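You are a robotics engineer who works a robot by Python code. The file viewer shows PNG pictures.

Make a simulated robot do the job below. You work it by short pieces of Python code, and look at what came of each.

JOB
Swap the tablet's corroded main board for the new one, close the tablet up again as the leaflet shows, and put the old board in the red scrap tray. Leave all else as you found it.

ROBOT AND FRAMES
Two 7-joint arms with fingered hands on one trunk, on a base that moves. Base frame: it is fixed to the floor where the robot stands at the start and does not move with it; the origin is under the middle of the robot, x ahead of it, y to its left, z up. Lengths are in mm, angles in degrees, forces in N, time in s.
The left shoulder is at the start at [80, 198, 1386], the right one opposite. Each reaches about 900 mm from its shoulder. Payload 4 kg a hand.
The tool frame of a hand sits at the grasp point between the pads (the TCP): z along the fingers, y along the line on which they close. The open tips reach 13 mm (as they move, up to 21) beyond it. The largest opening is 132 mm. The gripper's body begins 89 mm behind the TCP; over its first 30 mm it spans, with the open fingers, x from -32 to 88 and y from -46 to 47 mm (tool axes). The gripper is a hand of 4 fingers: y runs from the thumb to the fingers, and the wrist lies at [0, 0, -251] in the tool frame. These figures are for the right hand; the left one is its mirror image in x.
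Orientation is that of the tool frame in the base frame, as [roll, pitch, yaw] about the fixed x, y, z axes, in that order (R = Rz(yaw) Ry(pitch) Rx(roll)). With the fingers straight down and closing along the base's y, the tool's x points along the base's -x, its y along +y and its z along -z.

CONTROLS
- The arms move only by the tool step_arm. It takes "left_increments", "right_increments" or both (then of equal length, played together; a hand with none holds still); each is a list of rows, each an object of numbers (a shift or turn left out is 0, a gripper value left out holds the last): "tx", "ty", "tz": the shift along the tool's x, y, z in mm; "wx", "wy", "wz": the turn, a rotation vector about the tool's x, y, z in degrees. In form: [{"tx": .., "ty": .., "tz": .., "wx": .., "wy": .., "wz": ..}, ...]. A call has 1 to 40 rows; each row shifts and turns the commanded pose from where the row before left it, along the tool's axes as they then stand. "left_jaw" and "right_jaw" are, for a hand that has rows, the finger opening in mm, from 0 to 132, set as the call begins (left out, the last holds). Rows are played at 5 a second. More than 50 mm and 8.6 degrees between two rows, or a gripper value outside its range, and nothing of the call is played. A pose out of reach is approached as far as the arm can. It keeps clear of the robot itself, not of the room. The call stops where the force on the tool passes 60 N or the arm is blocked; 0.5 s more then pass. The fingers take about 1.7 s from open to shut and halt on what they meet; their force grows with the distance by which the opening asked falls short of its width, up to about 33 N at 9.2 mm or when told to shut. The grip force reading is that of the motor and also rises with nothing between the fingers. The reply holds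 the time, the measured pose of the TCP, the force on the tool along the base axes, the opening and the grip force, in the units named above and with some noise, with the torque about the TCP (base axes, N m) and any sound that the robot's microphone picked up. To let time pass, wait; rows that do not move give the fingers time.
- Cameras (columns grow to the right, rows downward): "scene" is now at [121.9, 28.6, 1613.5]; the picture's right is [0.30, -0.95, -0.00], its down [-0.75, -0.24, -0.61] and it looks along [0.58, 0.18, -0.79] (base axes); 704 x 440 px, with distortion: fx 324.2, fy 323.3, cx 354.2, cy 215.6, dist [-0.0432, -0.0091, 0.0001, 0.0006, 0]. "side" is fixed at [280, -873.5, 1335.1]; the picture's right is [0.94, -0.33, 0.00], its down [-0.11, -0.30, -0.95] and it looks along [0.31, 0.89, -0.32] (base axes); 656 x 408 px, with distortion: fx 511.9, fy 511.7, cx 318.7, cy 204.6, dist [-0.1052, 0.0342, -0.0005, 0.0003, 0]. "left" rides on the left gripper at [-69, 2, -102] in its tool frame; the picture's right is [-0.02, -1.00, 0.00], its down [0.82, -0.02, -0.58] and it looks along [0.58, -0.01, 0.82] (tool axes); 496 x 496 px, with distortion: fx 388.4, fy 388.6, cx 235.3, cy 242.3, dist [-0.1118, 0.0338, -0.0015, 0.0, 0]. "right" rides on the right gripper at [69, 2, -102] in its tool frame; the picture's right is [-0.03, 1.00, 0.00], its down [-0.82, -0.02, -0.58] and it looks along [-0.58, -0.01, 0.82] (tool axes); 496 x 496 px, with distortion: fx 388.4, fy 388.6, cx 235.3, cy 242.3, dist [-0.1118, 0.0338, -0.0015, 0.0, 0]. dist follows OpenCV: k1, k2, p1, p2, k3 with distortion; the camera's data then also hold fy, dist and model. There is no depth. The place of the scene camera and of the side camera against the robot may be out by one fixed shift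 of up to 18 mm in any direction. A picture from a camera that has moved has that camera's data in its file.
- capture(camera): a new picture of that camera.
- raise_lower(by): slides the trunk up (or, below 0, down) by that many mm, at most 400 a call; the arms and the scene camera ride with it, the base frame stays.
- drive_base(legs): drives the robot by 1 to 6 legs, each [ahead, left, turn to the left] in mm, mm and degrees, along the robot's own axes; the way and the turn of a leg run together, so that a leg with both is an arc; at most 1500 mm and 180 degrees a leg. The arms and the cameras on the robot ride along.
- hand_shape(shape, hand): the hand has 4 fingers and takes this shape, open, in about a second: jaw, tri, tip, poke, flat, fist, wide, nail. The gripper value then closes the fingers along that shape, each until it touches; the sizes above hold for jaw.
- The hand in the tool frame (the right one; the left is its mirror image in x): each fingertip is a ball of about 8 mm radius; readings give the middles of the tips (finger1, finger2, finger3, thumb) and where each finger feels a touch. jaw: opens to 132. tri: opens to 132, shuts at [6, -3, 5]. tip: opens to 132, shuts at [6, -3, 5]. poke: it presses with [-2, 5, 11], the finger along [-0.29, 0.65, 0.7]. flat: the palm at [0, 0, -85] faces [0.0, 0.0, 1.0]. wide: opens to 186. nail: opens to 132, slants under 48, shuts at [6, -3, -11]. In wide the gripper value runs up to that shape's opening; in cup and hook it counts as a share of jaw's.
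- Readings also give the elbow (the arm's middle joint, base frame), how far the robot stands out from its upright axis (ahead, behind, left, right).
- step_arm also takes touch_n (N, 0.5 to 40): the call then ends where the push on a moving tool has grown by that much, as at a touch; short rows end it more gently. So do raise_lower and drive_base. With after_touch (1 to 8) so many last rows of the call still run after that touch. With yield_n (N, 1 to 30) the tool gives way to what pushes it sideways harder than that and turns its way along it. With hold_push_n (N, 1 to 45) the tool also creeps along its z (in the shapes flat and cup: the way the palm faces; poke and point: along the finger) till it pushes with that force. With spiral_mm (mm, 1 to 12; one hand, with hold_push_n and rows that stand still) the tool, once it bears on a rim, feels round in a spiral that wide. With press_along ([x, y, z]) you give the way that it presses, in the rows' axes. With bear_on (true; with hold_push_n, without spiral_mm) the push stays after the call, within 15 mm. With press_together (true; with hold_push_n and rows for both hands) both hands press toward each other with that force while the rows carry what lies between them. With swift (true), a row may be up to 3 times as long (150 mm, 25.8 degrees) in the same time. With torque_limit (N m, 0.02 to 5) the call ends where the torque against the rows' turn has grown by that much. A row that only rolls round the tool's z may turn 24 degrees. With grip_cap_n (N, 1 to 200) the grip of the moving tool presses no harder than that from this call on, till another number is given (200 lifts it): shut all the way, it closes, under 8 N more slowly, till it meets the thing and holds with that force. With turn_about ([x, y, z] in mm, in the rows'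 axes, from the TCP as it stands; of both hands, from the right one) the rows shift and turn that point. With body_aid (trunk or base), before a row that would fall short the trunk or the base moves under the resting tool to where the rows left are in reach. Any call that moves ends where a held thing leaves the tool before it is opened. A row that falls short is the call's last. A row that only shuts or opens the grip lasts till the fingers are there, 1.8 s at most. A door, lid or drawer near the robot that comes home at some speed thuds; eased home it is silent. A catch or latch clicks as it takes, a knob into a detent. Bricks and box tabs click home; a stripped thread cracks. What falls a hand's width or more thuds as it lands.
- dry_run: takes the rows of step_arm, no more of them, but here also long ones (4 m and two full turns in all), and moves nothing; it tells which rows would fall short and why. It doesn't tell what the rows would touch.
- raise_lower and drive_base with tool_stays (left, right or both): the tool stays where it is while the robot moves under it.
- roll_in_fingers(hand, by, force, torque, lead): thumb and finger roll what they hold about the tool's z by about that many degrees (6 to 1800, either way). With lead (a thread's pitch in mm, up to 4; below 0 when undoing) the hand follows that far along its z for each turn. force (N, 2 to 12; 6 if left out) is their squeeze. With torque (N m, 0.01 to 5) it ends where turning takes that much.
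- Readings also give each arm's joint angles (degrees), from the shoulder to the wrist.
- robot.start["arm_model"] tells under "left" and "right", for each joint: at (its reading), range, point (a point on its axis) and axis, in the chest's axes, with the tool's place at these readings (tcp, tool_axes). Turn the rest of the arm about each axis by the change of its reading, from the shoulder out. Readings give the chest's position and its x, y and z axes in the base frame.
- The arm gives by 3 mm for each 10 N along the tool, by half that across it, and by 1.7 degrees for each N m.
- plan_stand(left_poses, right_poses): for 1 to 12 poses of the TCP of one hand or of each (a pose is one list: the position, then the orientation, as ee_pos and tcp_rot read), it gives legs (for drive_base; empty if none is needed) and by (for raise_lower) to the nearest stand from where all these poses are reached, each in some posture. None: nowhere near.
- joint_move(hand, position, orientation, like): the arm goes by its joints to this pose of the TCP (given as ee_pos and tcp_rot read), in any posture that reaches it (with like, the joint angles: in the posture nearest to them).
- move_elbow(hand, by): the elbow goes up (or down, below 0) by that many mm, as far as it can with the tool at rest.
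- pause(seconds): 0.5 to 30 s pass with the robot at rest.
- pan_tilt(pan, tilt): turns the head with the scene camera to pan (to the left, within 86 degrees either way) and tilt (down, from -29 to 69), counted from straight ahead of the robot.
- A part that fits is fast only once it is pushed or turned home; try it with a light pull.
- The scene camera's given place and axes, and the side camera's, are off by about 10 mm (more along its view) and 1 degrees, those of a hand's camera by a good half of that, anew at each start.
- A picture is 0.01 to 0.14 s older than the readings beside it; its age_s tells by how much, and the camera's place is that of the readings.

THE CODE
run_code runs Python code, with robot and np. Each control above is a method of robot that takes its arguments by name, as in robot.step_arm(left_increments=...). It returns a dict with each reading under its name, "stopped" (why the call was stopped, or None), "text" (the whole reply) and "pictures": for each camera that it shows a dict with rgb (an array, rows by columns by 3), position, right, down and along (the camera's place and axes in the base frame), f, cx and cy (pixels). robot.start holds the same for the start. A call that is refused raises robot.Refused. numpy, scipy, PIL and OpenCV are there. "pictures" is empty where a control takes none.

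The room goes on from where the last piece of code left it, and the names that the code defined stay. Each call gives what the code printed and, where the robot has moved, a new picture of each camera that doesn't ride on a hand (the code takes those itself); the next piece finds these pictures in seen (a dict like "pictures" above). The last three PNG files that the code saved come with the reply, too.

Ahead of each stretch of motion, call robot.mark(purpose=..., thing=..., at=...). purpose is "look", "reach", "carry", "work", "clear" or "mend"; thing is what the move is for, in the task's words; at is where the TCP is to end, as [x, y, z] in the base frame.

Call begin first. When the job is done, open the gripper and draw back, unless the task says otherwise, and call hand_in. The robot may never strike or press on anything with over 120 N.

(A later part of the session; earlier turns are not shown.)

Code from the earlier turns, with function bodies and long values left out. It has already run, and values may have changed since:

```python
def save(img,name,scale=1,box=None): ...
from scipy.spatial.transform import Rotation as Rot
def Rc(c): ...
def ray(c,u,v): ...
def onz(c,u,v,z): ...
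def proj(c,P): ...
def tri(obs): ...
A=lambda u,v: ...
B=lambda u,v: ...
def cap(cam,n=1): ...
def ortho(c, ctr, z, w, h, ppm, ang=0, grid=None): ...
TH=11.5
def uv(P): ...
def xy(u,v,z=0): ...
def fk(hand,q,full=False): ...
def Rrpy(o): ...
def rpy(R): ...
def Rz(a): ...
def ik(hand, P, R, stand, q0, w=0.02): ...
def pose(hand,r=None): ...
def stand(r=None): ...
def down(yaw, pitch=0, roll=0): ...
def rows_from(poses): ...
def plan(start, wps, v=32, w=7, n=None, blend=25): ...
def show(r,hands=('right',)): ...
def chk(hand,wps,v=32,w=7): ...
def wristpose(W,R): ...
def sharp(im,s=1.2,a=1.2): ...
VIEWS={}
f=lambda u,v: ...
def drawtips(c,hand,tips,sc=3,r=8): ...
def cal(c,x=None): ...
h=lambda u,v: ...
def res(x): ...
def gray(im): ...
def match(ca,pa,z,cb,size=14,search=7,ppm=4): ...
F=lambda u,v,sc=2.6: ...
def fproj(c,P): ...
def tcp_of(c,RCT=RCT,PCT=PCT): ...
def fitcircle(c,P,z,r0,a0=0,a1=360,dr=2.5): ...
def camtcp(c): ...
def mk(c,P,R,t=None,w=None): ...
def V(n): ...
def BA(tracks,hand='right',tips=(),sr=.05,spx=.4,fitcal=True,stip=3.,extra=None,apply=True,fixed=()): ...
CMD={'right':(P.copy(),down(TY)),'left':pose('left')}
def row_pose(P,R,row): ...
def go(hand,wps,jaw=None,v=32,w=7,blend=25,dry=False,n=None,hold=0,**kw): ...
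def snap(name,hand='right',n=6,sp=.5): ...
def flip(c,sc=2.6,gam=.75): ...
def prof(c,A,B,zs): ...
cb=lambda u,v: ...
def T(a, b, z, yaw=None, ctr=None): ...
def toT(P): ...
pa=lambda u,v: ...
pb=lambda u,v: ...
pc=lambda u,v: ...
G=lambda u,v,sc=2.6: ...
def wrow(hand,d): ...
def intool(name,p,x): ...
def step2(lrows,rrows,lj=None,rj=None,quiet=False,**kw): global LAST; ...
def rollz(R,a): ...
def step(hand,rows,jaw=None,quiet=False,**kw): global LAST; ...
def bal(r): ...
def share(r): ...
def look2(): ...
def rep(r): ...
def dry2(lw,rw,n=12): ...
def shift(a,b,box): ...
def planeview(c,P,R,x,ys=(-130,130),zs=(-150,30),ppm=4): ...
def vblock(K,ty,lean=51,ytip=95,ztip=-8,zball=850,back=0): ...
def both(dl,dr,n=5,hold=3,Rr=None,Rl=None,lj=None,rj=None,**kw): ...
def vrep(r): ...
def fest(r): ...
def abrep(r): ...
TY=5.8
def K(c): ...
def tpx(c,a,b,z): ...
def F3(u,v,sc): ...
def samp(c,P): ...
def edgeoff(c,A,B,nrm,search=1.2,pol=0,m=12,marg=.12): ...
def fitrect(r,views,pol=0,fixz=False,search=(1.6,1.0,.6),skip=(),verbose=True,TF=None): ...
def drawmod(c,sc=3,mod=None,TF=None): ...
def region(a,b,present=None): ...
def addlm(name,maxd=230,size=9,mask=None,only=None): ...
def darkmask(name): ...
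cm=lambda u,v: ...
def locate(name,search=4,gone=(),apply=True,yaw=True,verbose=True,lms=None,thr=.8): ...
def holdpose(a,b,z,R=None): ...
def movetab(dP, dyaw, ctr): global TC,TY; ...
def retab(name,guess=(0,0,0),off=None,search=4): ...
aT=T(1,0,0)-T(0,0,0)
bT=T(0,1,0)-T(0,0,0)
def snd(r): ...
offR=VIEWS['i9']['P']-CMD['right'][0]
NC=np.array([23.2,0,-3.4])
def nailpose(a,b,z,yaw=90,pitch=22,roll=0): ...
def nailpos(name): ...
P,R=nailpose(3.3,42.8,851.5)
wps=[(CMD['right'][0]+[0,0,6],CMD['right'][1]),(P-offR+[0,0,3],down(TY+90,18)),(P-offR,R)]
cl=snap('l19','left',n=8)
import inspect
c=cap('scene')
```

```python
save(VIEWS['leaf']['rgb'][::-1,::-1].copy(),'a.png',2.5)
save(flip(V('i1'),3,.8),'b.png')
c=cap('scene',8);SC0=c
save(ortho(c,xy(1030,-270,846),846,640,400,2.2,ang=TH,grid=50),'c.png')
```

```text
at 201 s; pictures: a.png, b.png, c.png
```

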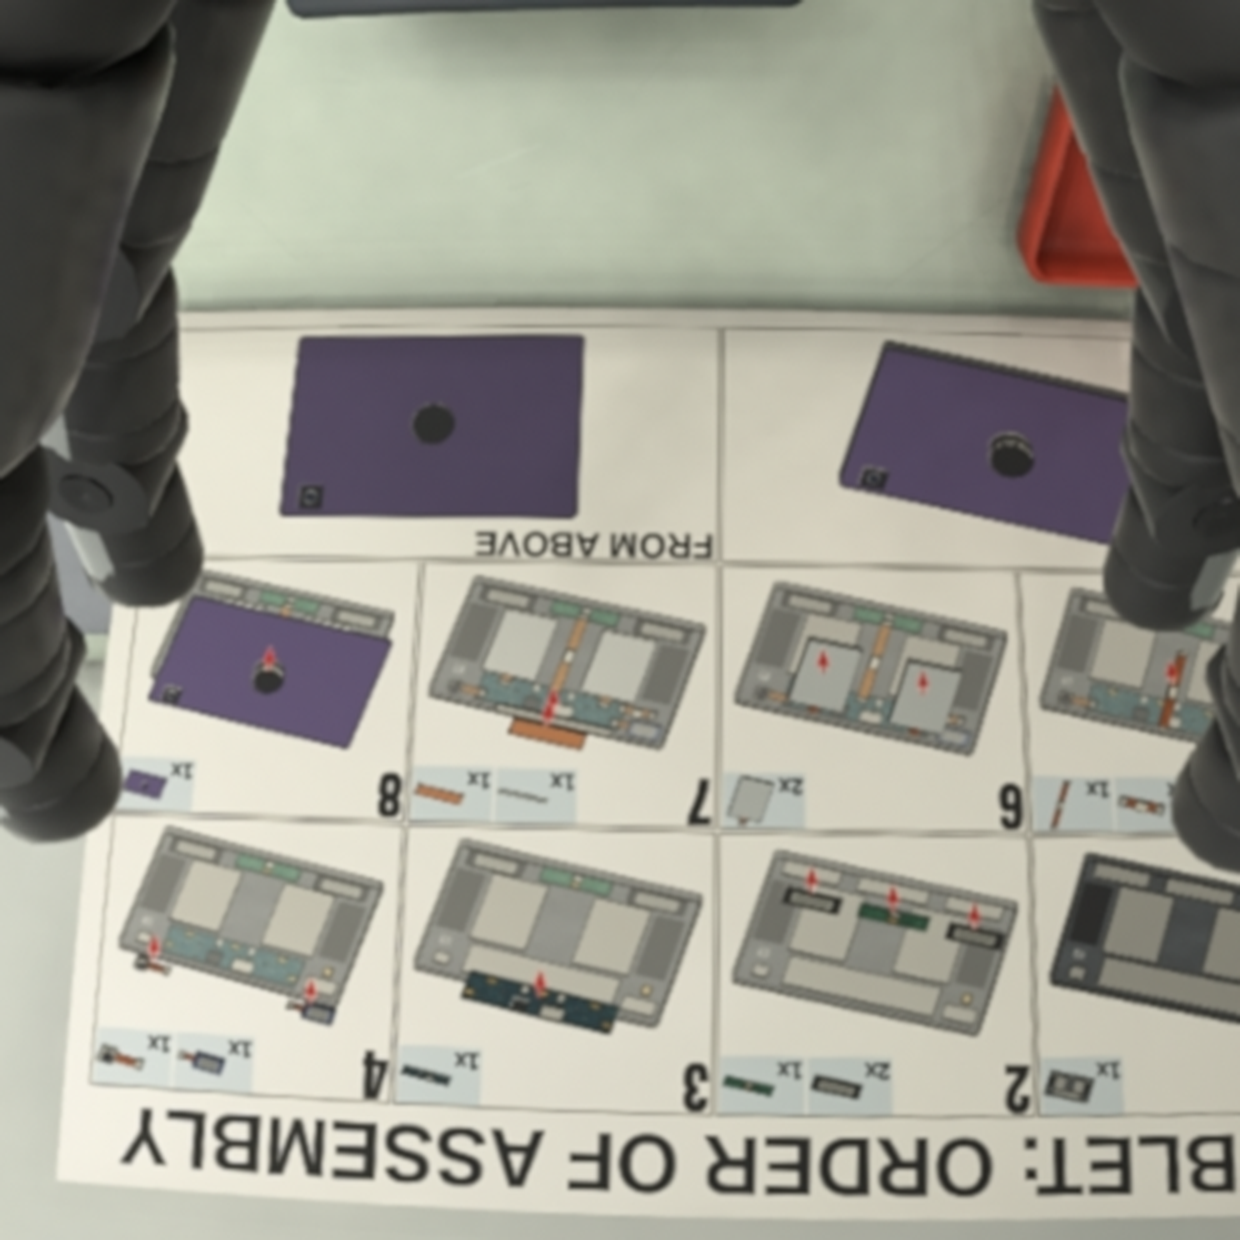

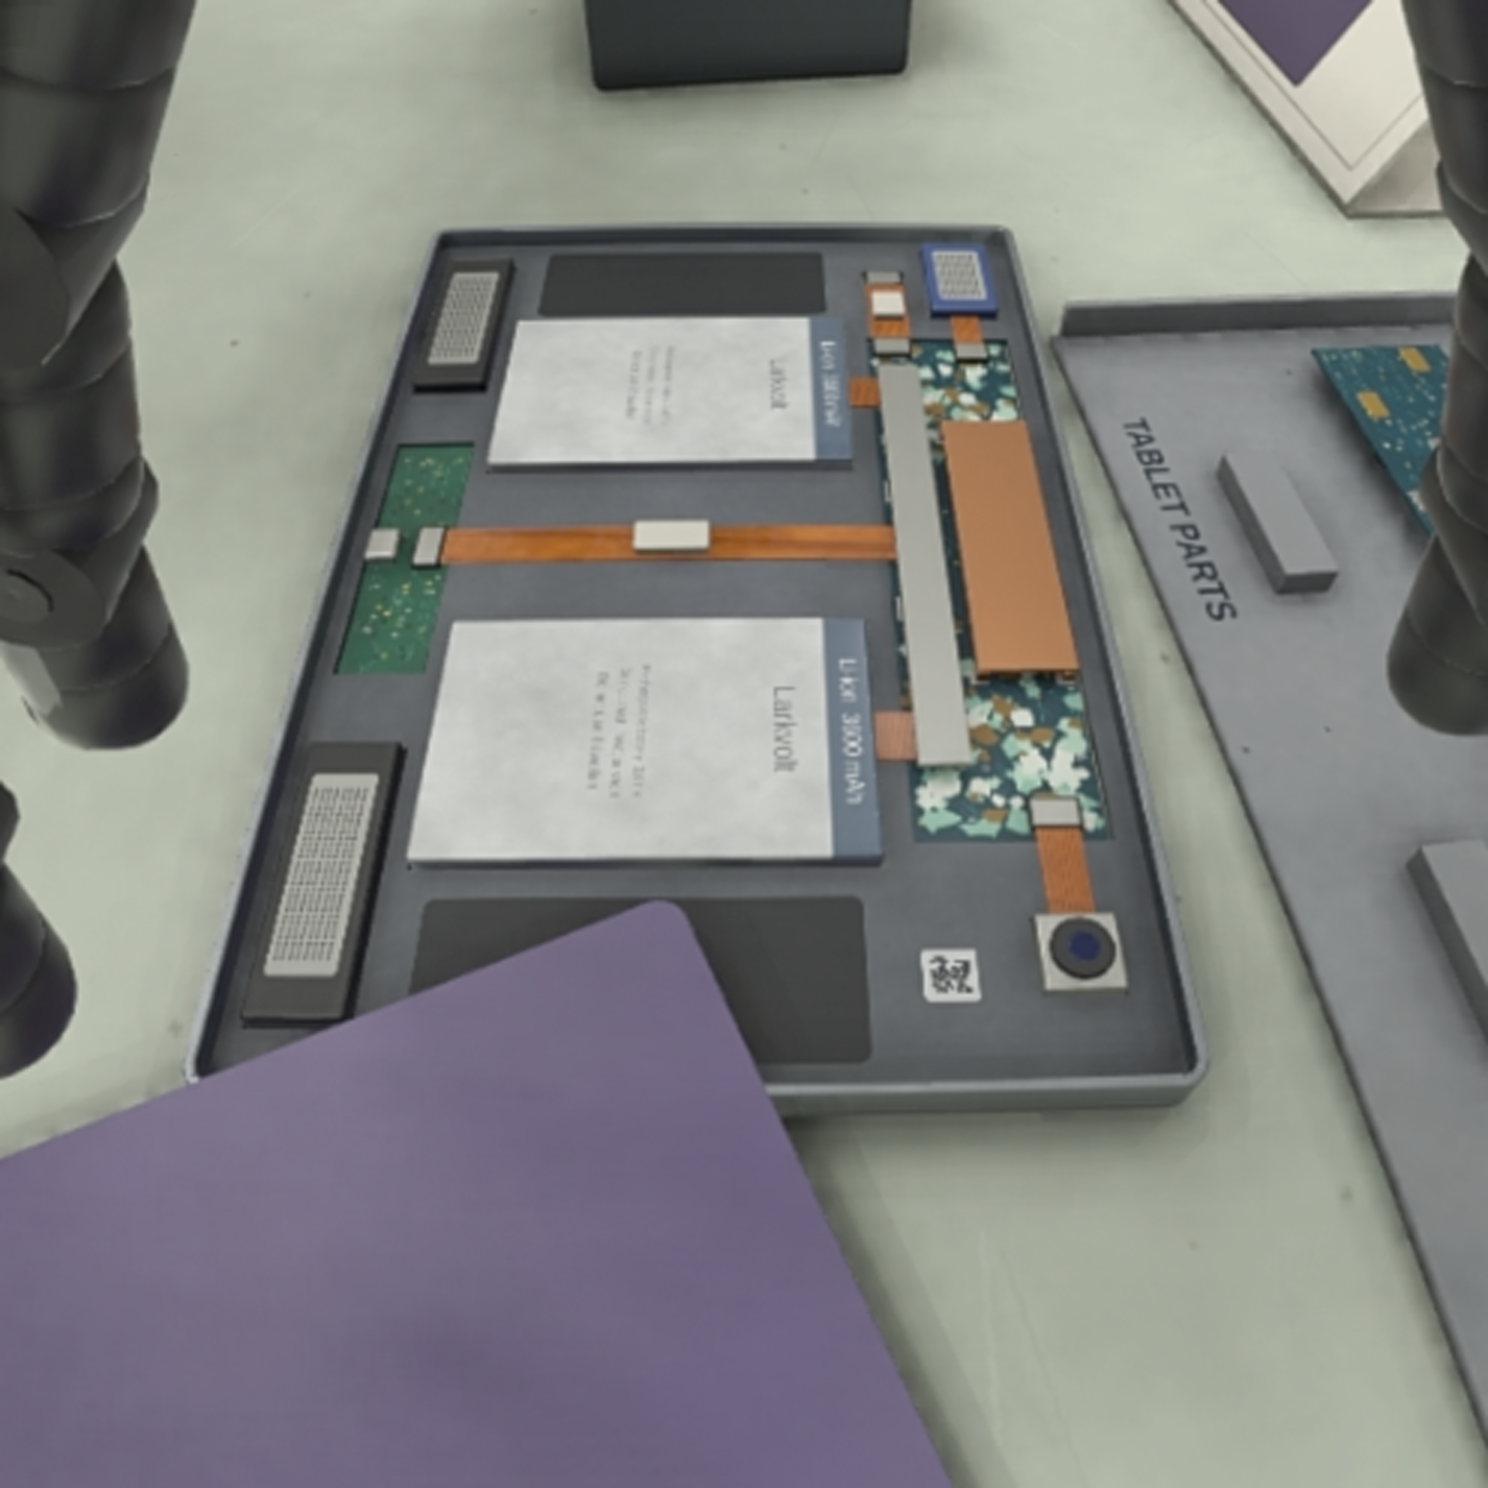

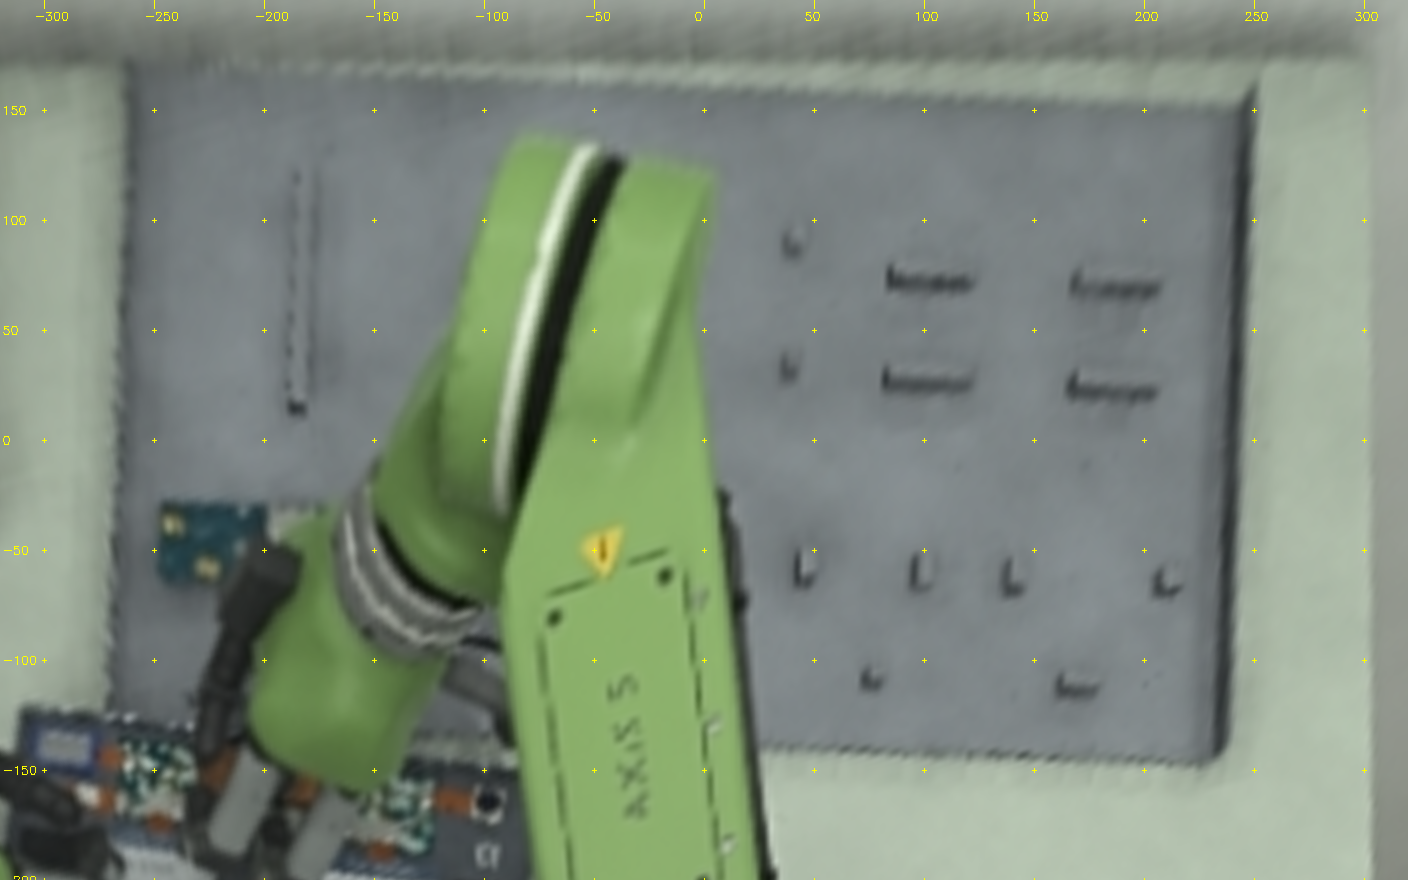

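```python
robot.mark(purpose='reach',thing='bracket',at=list(map(float,CMD['right'][0]+[0,0,-5.2])))
print(aT,bT,T(1,0,0)-T(0,0,0))
aT=T(1,0,0)-T(0,0,0);bT=T(0,1,0)-T(0,0,0)
offR=np.array([2.23,1.04,-.99])
P=CMD['right'][0]
r=go('right',[(P+aT*.5+bT*.5+[0,0,-1.5],CMD['right'][1]),(P+aT*.5+bT*.5+[0,0,-5.2],CMD['right'][1])],n=5,hold=3)
print(r['text'])
snap('j1','right',4);VIEWS['j1']['P']+=offR;locate('j1',search=3);print(nailpos('j1'))
save(drawmod(V('j1'),3),'a.png',1,(300,600,1400,1200))
```

```text
[ 0.08 -1.    0.  ] [1.   0.08 0.  ] [ 0.08 -1.    0.  ]
t 202.4 stopped None
right [852.4, 123.0, 853.3] [179.9, 22.1, -85.3] F [-0.2, 1.5, 2.7] T [-0.05, -0.04, 0.03] w 8.6 gf 0.0 q [-14.1, 4.6, 46.9, 53.5, 160.6, 118.7, -15.4]
  > left_mean force: [-1.12, -0.41, 19.09]
  > left_touch: [[-23.3, 7.5, 13.8], -, -, [-22.2, -12.2, 14.4]]
  > right_mean force: [0.93, 0.94, 3.5]
  > right_touch: [-, -, -, [23.1, -7.8, -4.0]]
  > right joints allow a turn about the tool's z of: [190.0, -160.0]
  cmd [850.29 122.21 852.24] reading-cmd [2.11 0.79 1.06]
time_s: 202.4
left_ee_pos: [798.1, 192.9, 870.2]
left_tcp_rot: [-179.2, -43.8, -36.1]
left_ft_force: [-0.7, -0.7, 18.7]
left_mean force: [-1.12, -0.41, 19.09]
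left_ft_torque: [0.0, 0.17, 0.02]
left_grip_width: 5.2
left_grip_force: 0.1
left_shape: jaw
left_fingertips: [[-17.8, 10.7, 5.9], [18.0, 9.6, 4.9], [17.9, -9.8, 5.0], [-18.6, -10.3, 5.0]]
left_touch: [[-23.3, 7.5, 13.8], -, -, [-22.2, -12.2, 14.4]]
left_joint angles: [3.6, -13.7, 20.8, 106.9, 63.3, -100.7, -104.4]
left_elbow: [370.0, 214.3, 962.5]
right_ee_pos: [852.4, 123.0, 853.3]
right_tcp_rot: [179.9, 22.1, -85.3]
right_ft_force: [-0.2, 1.5, 2.7]
right_mean force: [0.93, 0.94, 3.5]
right_ft_torque: [-0.05, -0.04, 0.03]
right_grip_width: 8.6
right_grip_force: 0.0
right_shape: nail
right_fingertips: [[18.0, 12.1, -10.6], [-18.3, 11.8, -10.7], [-18.5, -11.4, -10.2], [17.0, -12.2, -11.0]]
right_touch: [-, -, -, [23.1, -7.8, -4.0]]
right_joint angles: [-14.1, 4.6, 46.9, 53.5, 160.6, 118.7, -15.4]
right_elbow: [584.5, -103.4, 1046.6]
right joints allow a turn about the tool's z of: [190.0, -160.0]
trunk travel left (down, up): [-698.0, 142.0]
robot x, y, heading: [319.0, 3.3, 11.5]
stands out: [614.0, 275.0, 277.0, 280.0]
chest position: [317.0, 2.1, 1286.7]
chest axes: [[0.9802, 0.1979, 0.0003], [-0.1979, 0.9802, 0.0], [-0.0003, 0.0, 1.0]]
head pan, tilt: [17.4, 52.2]
locate j1 n 15 inl 4 med 1.75 TCP(T) [-20.35  43.82 852.87] vis-cmd [2.64 1.51 0.63] dyaw 0.18 sd [0.12 0.15 0.27 0.13]
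[  2.44  43.99 847.34]
at 202 s; pictures: scene, side, a.png
```

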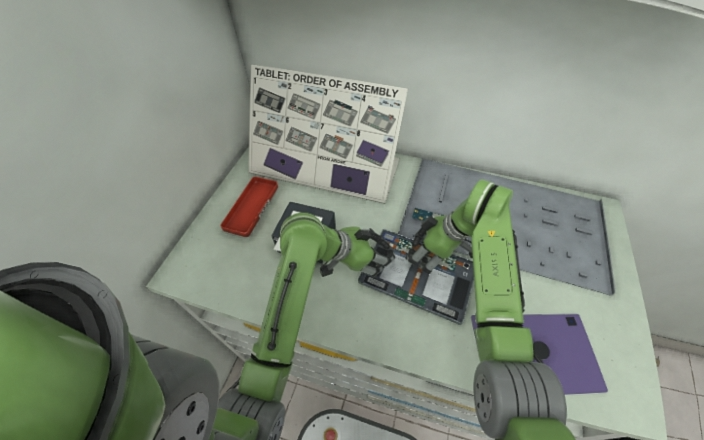

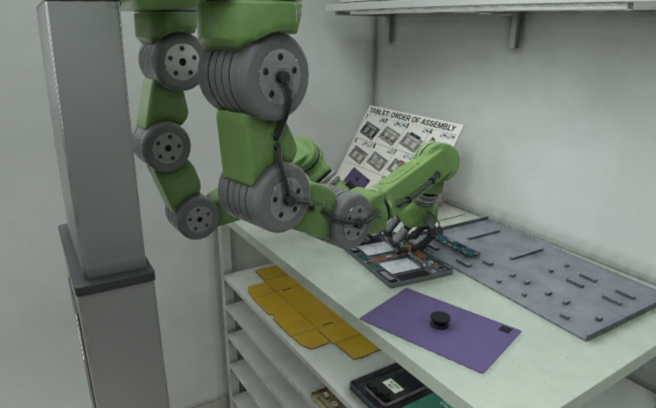

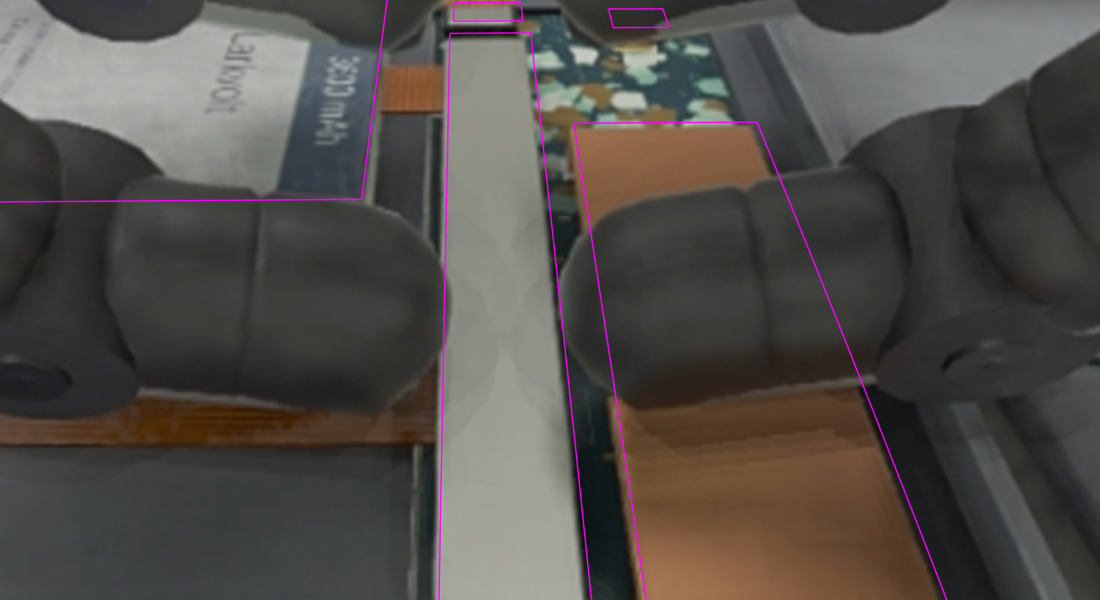

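```python
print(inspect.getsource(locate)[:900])
v=VIEWS['j1'];v['P']=v['P0']+offR+[0,0,1];locate('j1',search=3);locate('j1',search=2);print(nailpos('j1'))
save(drawmod(V('j1'),3),'a.png',1)
c=cap('left',6);save(c['rgb'],'b.png',2.5)
```

```text
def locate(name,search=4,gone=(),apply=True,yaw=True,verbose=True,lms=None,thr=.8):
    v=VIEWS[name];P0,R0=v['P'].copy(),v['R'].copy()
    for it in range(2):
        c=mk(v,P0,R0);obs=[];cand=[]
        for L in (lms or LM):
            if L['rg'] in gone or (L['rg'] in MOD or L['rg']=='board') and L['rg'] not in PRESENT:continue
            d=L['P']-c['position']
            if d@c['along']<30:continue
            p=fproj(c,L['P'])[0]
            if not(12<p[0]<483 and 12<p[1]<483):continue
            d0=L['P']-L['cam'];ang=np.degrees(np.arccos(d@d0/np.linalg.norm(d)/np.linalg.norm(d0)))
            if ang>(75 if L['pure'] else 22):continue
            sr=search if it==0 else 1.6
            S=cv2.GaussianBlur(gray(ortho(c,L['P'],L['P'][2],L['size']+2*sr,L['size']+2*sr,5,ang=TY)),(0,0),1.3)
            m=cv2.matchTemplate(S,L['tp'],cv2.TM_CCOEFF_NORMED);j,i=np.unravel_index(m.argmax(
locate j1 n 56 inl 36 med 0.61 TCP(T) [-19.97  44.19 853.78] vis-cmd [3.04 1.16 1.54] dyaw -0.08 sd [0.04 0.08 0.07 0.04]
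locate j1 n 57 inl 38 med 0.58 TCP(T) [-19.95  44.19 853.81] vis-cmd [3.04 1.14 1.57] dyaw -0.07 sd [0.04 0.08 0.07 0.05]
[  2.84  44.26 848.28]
at 202 s; pictures: a.png, b.png
```

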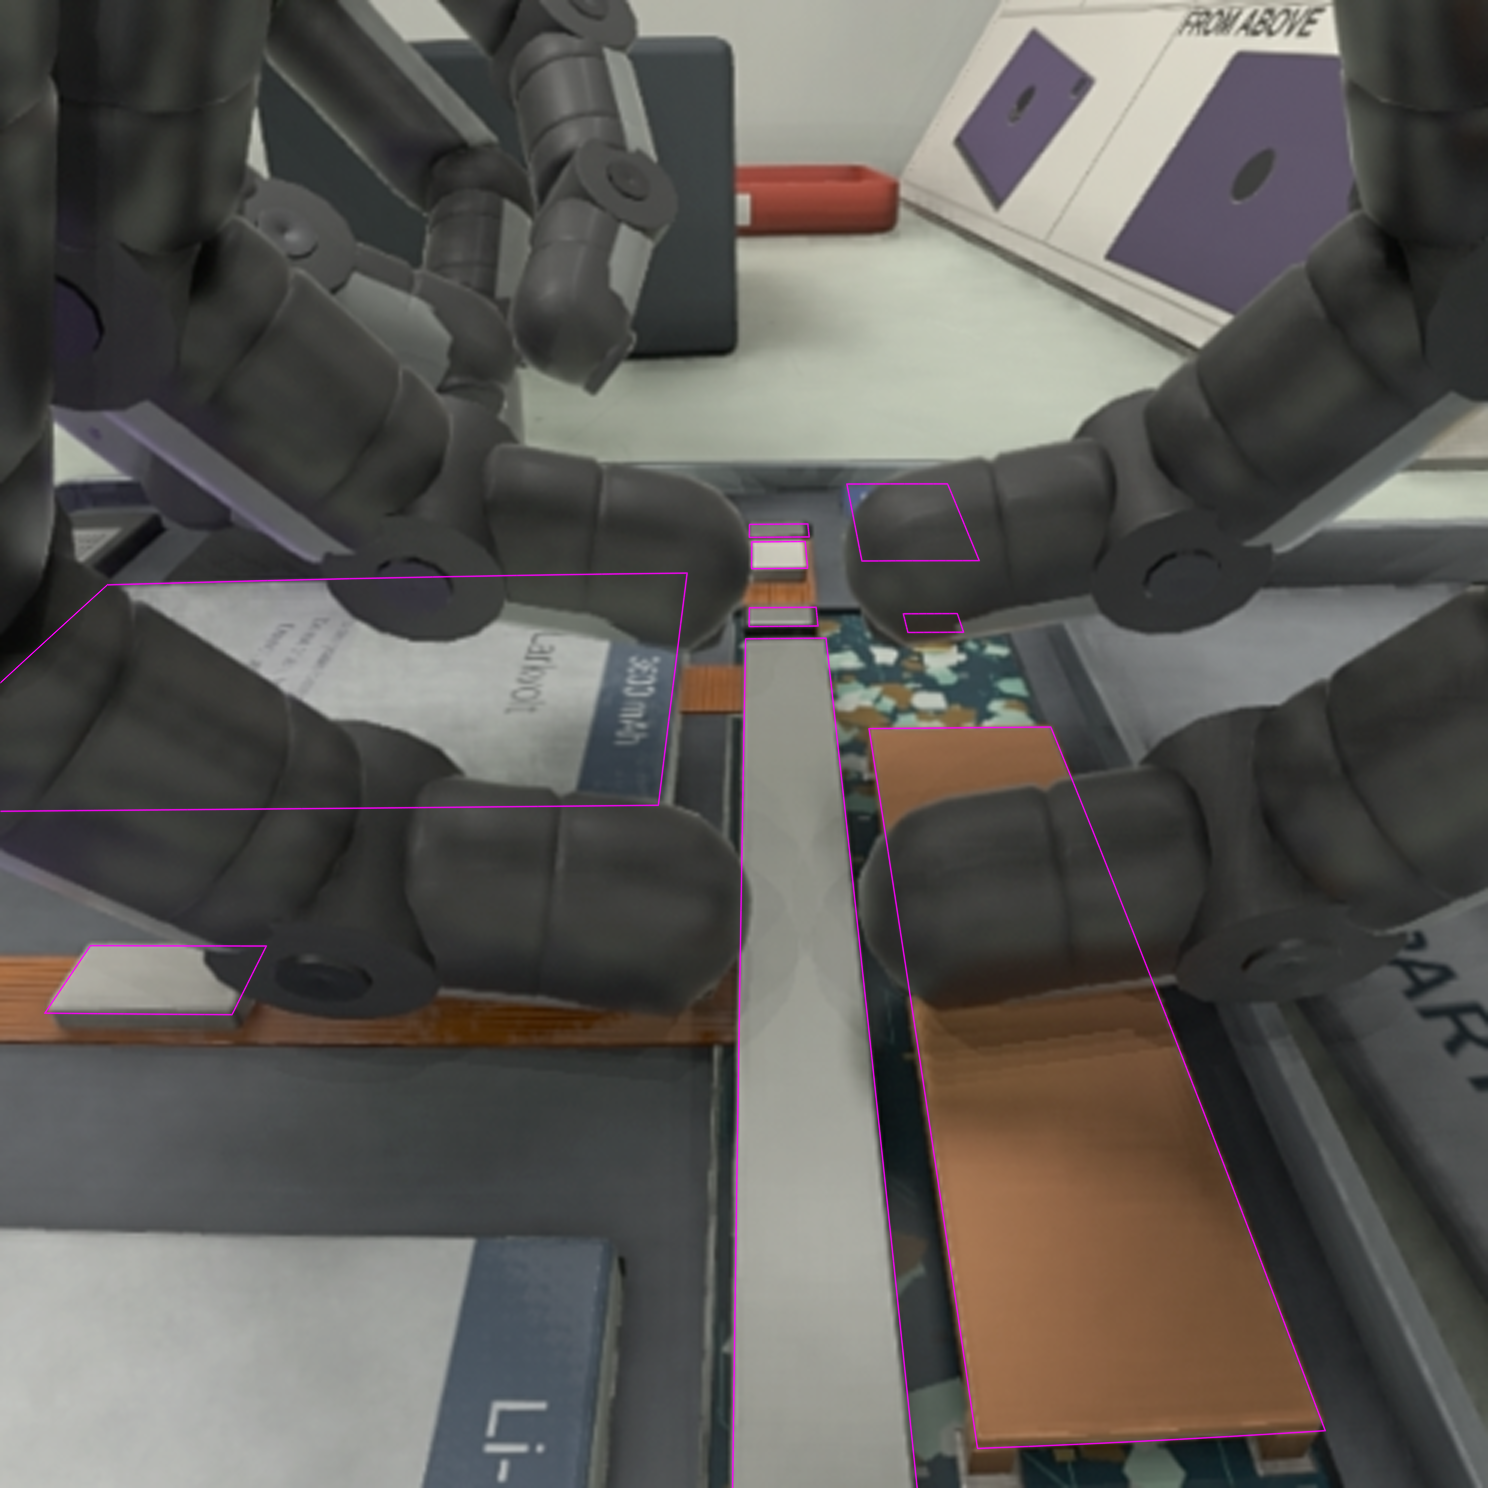

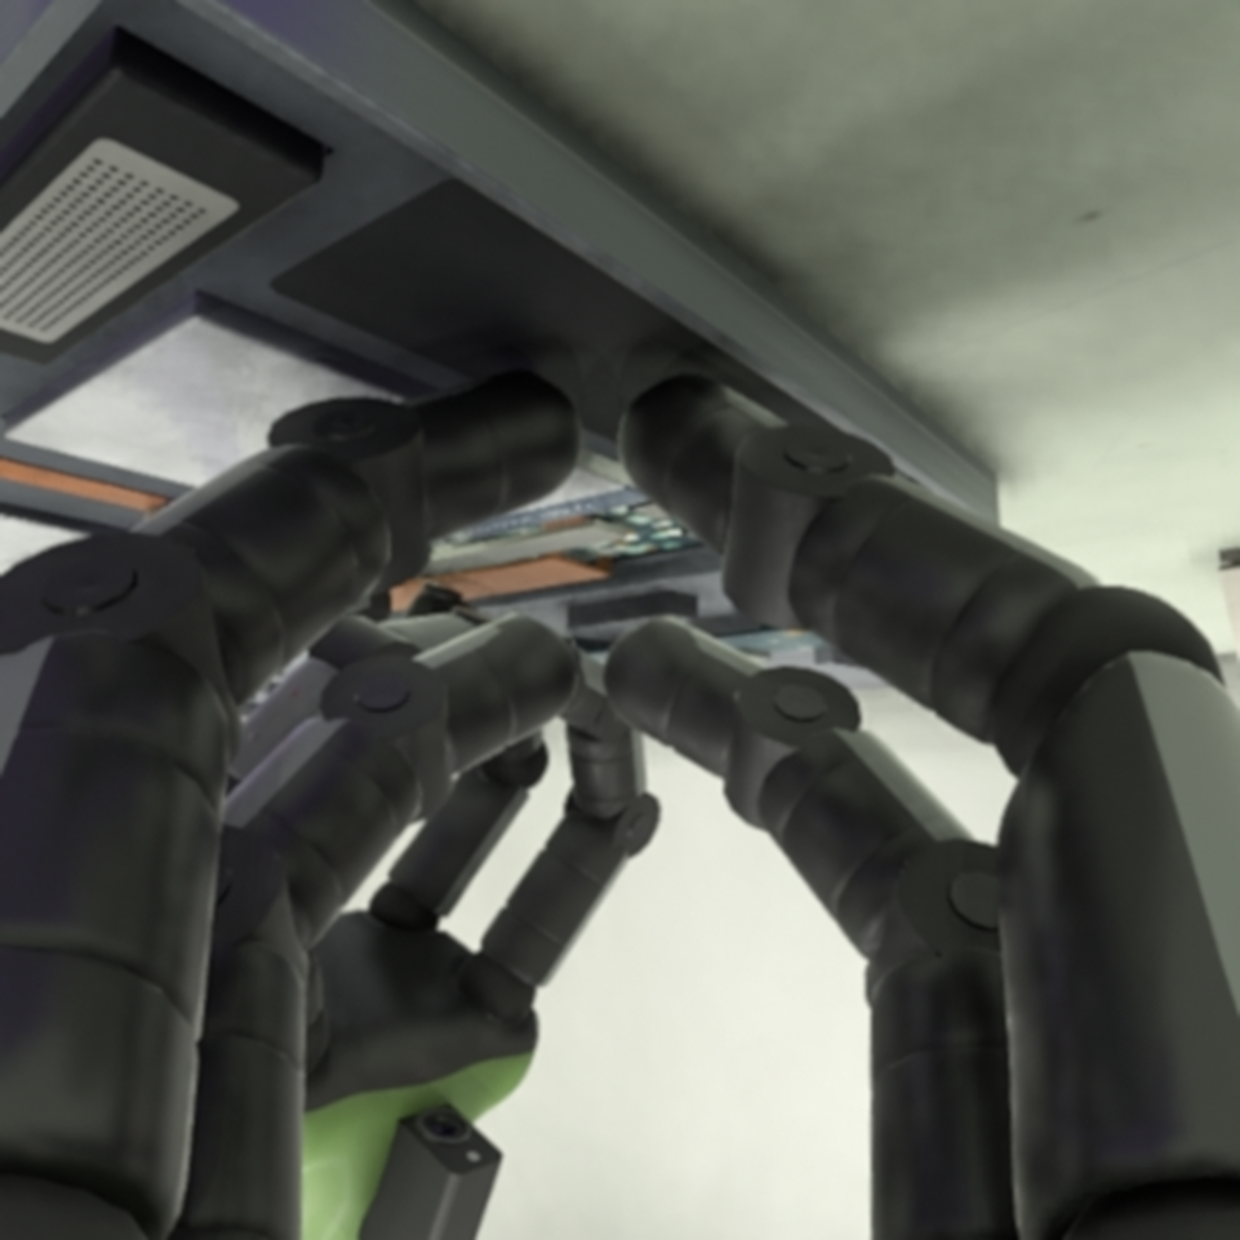

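```python
def rotv(ax,deg):return Rot.from_rotvec(np.array(ax,float)/np.linalg.norm(ax)*np.radians(deg)).as_matrix()
def about(P,R,Q,pt):  # turn pose by Q about tool point pt
    c=P+R@np.array(pt,float);R2=Q@R;return c-R2@np.array(pt,float),R2
def brief(r,hand='right'):
    print('t',r['time_s'],r['stopped'],'w',r[hand+'_grip_width'],'gf',r[hand+'_grip_force'],'F',r.get(hand+'_mean force',r[hand+'_ft_force']),'Fo',r.get(('left' if hand=='right' else 'right')+'_mean force'),'\n  touch',r.get(hand+'_touch'),'\n  tips',r[hand+'_fingertips']);snd(r)
P,R=about(*CMD['right'],rotv(aT,5),NC)
P=P-bT*.8+[0,0,-1.5]
robot.mark(purpose='reach',thing='bracket',at=list(map(float,P)))
r=go('right',[(P,R)],n=4,hold=3,quiet=True);brief(r)
snap('j2','right',4);VIEWS['j2']['P']+=[3,1.1,2];locate('j2',search=3);locate('j2',search=2);print(nailpos('j2'))
save(drawmod(V('j2'),3),'a.png',1,(300,600,1400,1200))
```

```text
t 204.1 None w 8.7 gf 0.1 F [0.72, -0.45, 5.75] Fo [-0.79, 0.81, 19.66] 
  touch [None, None, None, [22.7, -9.1, -3.1]] 
  tips [[18.0, 12.1, -10.6], [-18.3, 11.8, -10.7], [-18.5, -11.4, -10.2], [17.0, -12.2, -11.0]]
locate j2 n 51 inl 37 med 0.55 TCP(T) [-20.09  43.62 853.2 ] vis-cmd [3.74 1.33 2.48] dyaw -0.04 sd [0.03 0.11 0.09 0.04]
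locate j2 n 50 inl 37 med 0.53 TCP(T) [-20.06  43.62 853.2 ] vis-cmd [3.74 1.3  2.48] dyaw -0.03 sd [0.03 0.11 0.09 0.04]
[  2.73  44.13 847.72]
at 204 s; pictures: scene, side, a.png
```

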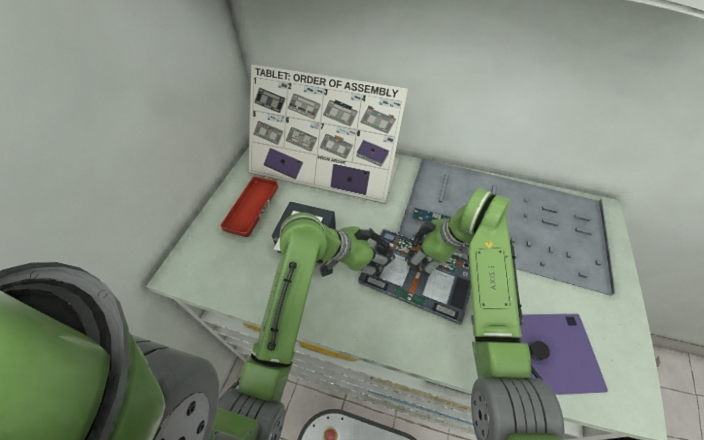

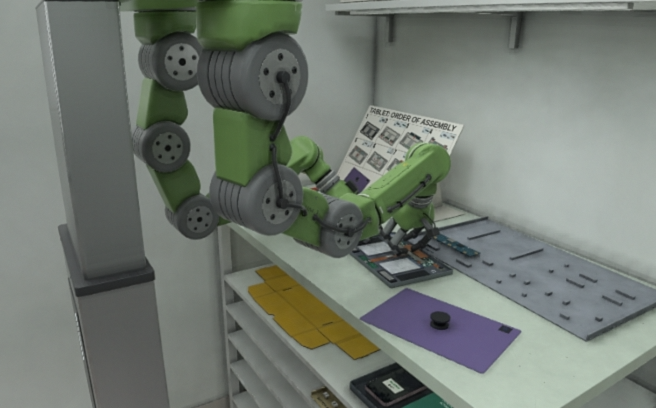

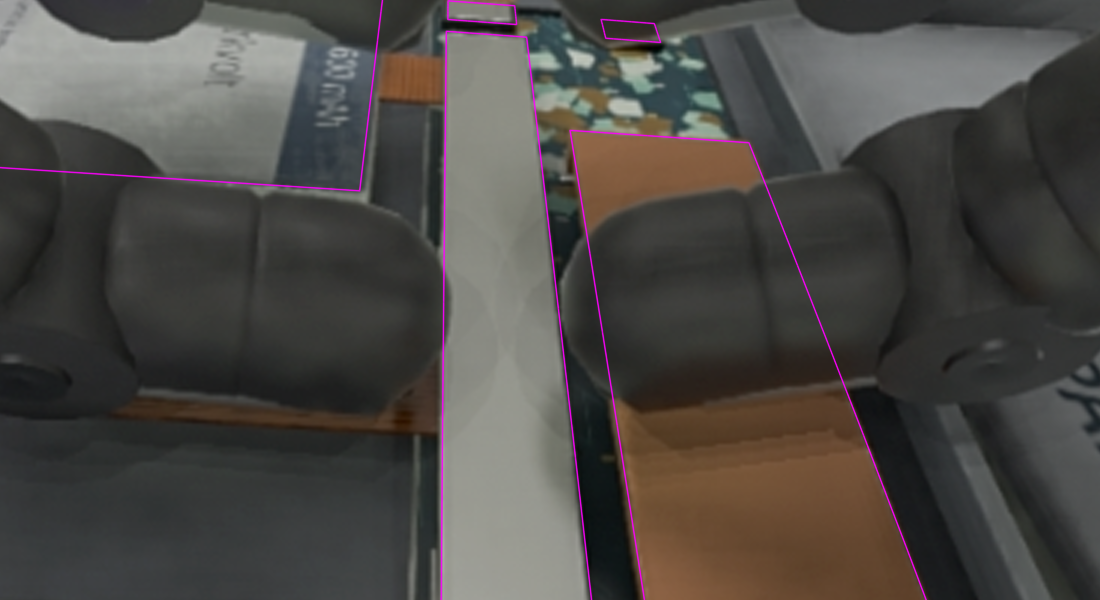

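```python
robot.mark(purpose='reach',thing='bracket',at=list(map(float,CMD['right'][0])))
r=step('right',[{'tz':0.}]*5,jaw=0,grip_cap_n=12,quiet=True);brief(r)
snap('j3','right',4);VIEWS['j3']['P']+=[3.5,1.1,2.4];locate('j3',search=3);locate('j3',search=2);print(nailpos('j3'))
save(drawmod(V('j3'),3),'a.png',1,(300,600,1400,1200))
c=cap('left',6);save(c['rgb'][::-1,::-1].copy(),'b.png',6,(250,190,400,290))
```

```text
t 205.6 None w 0.0 gf 12.1 F [-1.05, -0.27, 4.34] Fo [-0.01, 0.56, 18.86] 
  touch None 
  tips [[17.6, 6.5, -12.6], [-17.7, 5.0, -12.7], [-17.9, -5.9, -11.1], [17.8, -3.9, -13.4]]
  >> heard: pop
locate j3 n 26 inl 16 med 0.60 TCP(T) [-19.98  42.1  850.9 ] vis-cmd [2.23 1.11 0.18] dyaw 0.09 sd [0.03 0.11 0.08 0.04]
locate j3 n 26 inl 16 med 0.54 TCP(T) [-19.99  42.11 850.89] vis-cmd [2.24 1.11 0.17] dyaw 0.10 sd [0.03 0.11 0.08 0.04]
[  2.79  42.62 845.35]
at 206 s; pictures: scene, side, a.png, b.png
```

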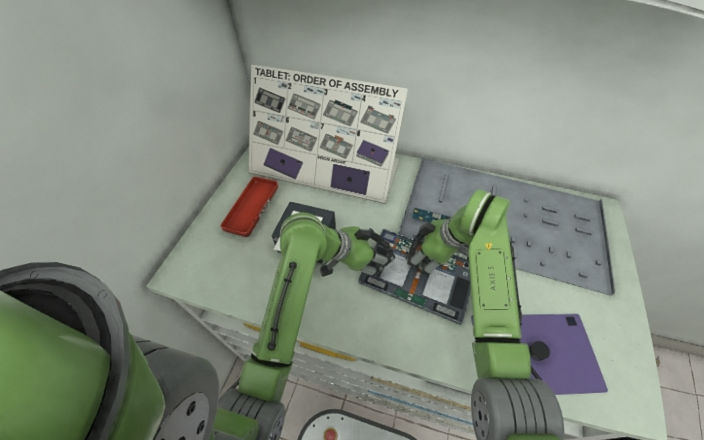

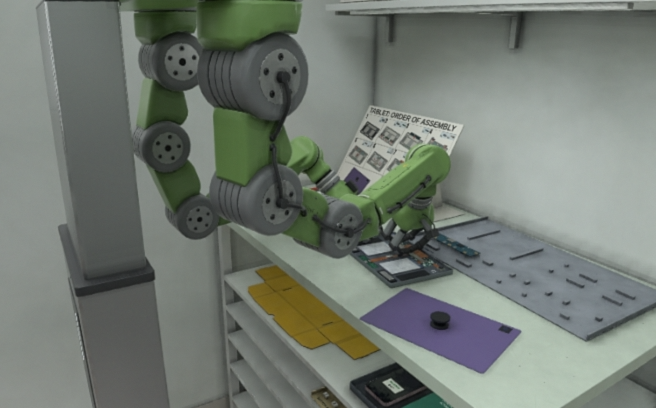

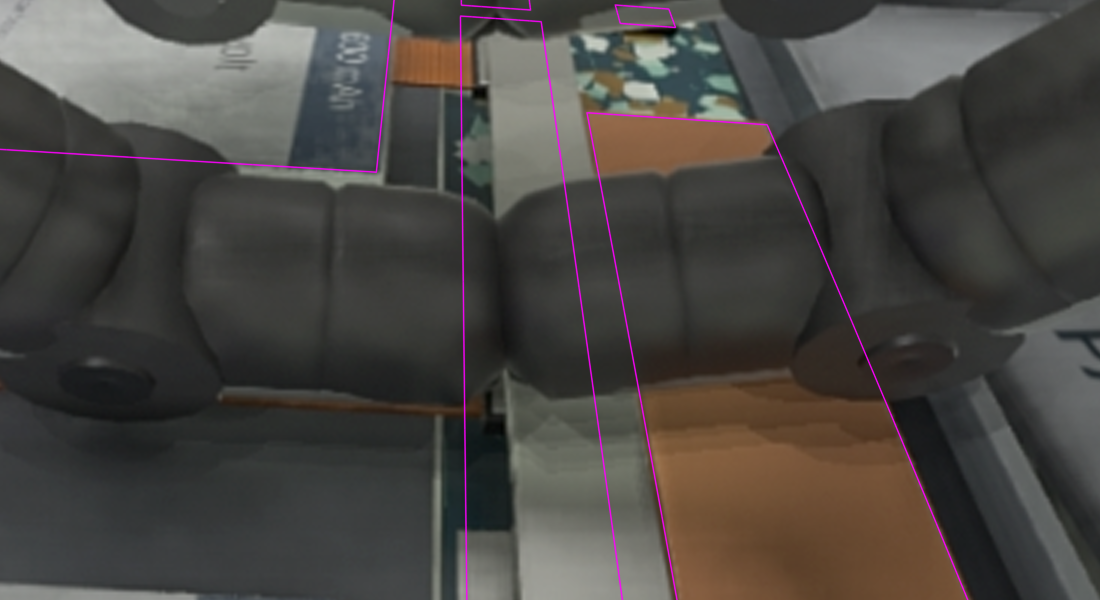

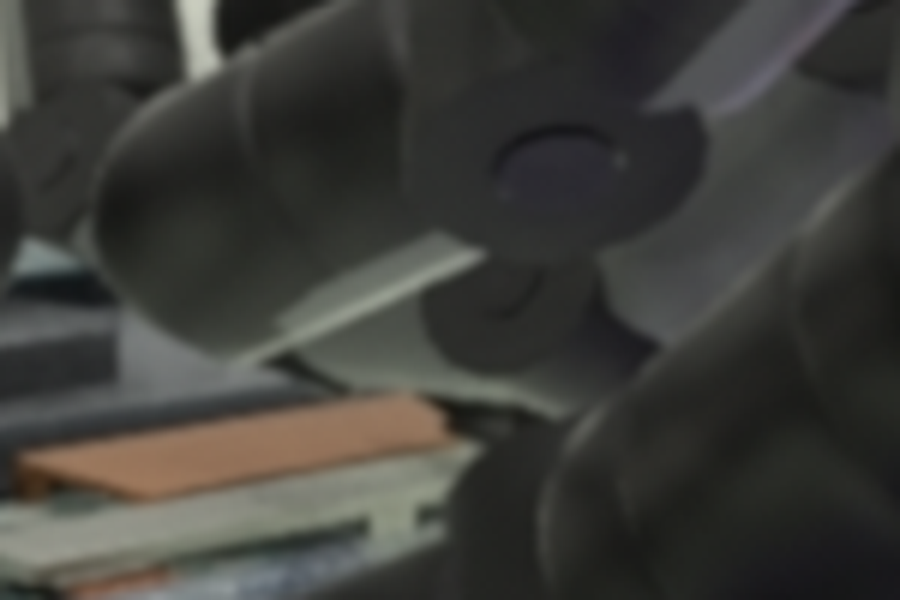

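```python
print(r['text'])
r2=robot.capture(camera='right');print(r2['text'][:1500])
save(flip(V('j3'),3,.8),'a.png')
c=cap('left',8);save(c['rgb'][::-1,::-1].copy(),'b.png',5,(150,180,420,340))
```

```text
time_s: 205.6
left_ee_pos: [798.1, 193.3, 870.4]
left_tcp_rot: [-179.2, -43.8, -36.1]
left_ft_force: [0.3, 0.7, 18.9]
left_mean force: [-0.01, 0.56, 18.86]
left_ft_torque: [-0.02, 0.17, -0.03]
left_grip_width: 4.7
left_grip_force: 0.0
left_shape: jaw
left_fingertips: [[-17.8, 9.8, 4.7], [18.0, 9.6, 4.9], [17.9, -9.8, 5.0], [-17.7, -10.0, 4.9]]
left_touch: [[-23.6, 8.8, 14.7], -, -, [-22.9, -11.6, 14.4]]
left_joint angles: [3.6, -13.6, 20.8, 106.9, 63.2, -100.6, -104.4]
left_elbow: [373.5, 217.2, 961.5]
right_ee_pos: [850.7, 121.8, 850.2]
right_tcp_rot: [-174.5, 22.0, -83.5]
right_ft_force: [-1.7, 0.0, 2.8]
right_mean force: [-1.05, -0.27, 4.34]
right_ft_torque: [-0.09, 0.01, -0.07]
right_grip_width: 0.0
right_grip_force: 12.1
right_shape: nail
right_fingertips: [[17.6, 6.5, -12.6], [-17.7, 5.0, -12.7], [-17.9, -5.9, -11.1], [17.8, -3.9, -13.4]]
right_joint angles: [-15.2, -0.2, 47.5, 59.1, 161.0, 113.7, -13.1]
right_elbow: [567.1, -106.5, 1034.4]
right joints allow a turn about the tool's z of: [180.0, -160.0]
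trunk travel left (down, up): [-698.0, 142.0]
robot x, y, heading: [319.0, 3.3, 11.5]
stands out: [603.0, 275.0, 278.0, 281.0]
chest position: [316.3, 2.9, 1286.7]
chest axes: [[0.9802, 0.1979, 0.0006], [-0.1979, 0.9802, -0.0001], [-0.0006, 0.0, 1.0]]
head pan, tilt: [17.4, 52.2]
heard: pop
taken
at 206 s; pictures: a.png, b.png
```

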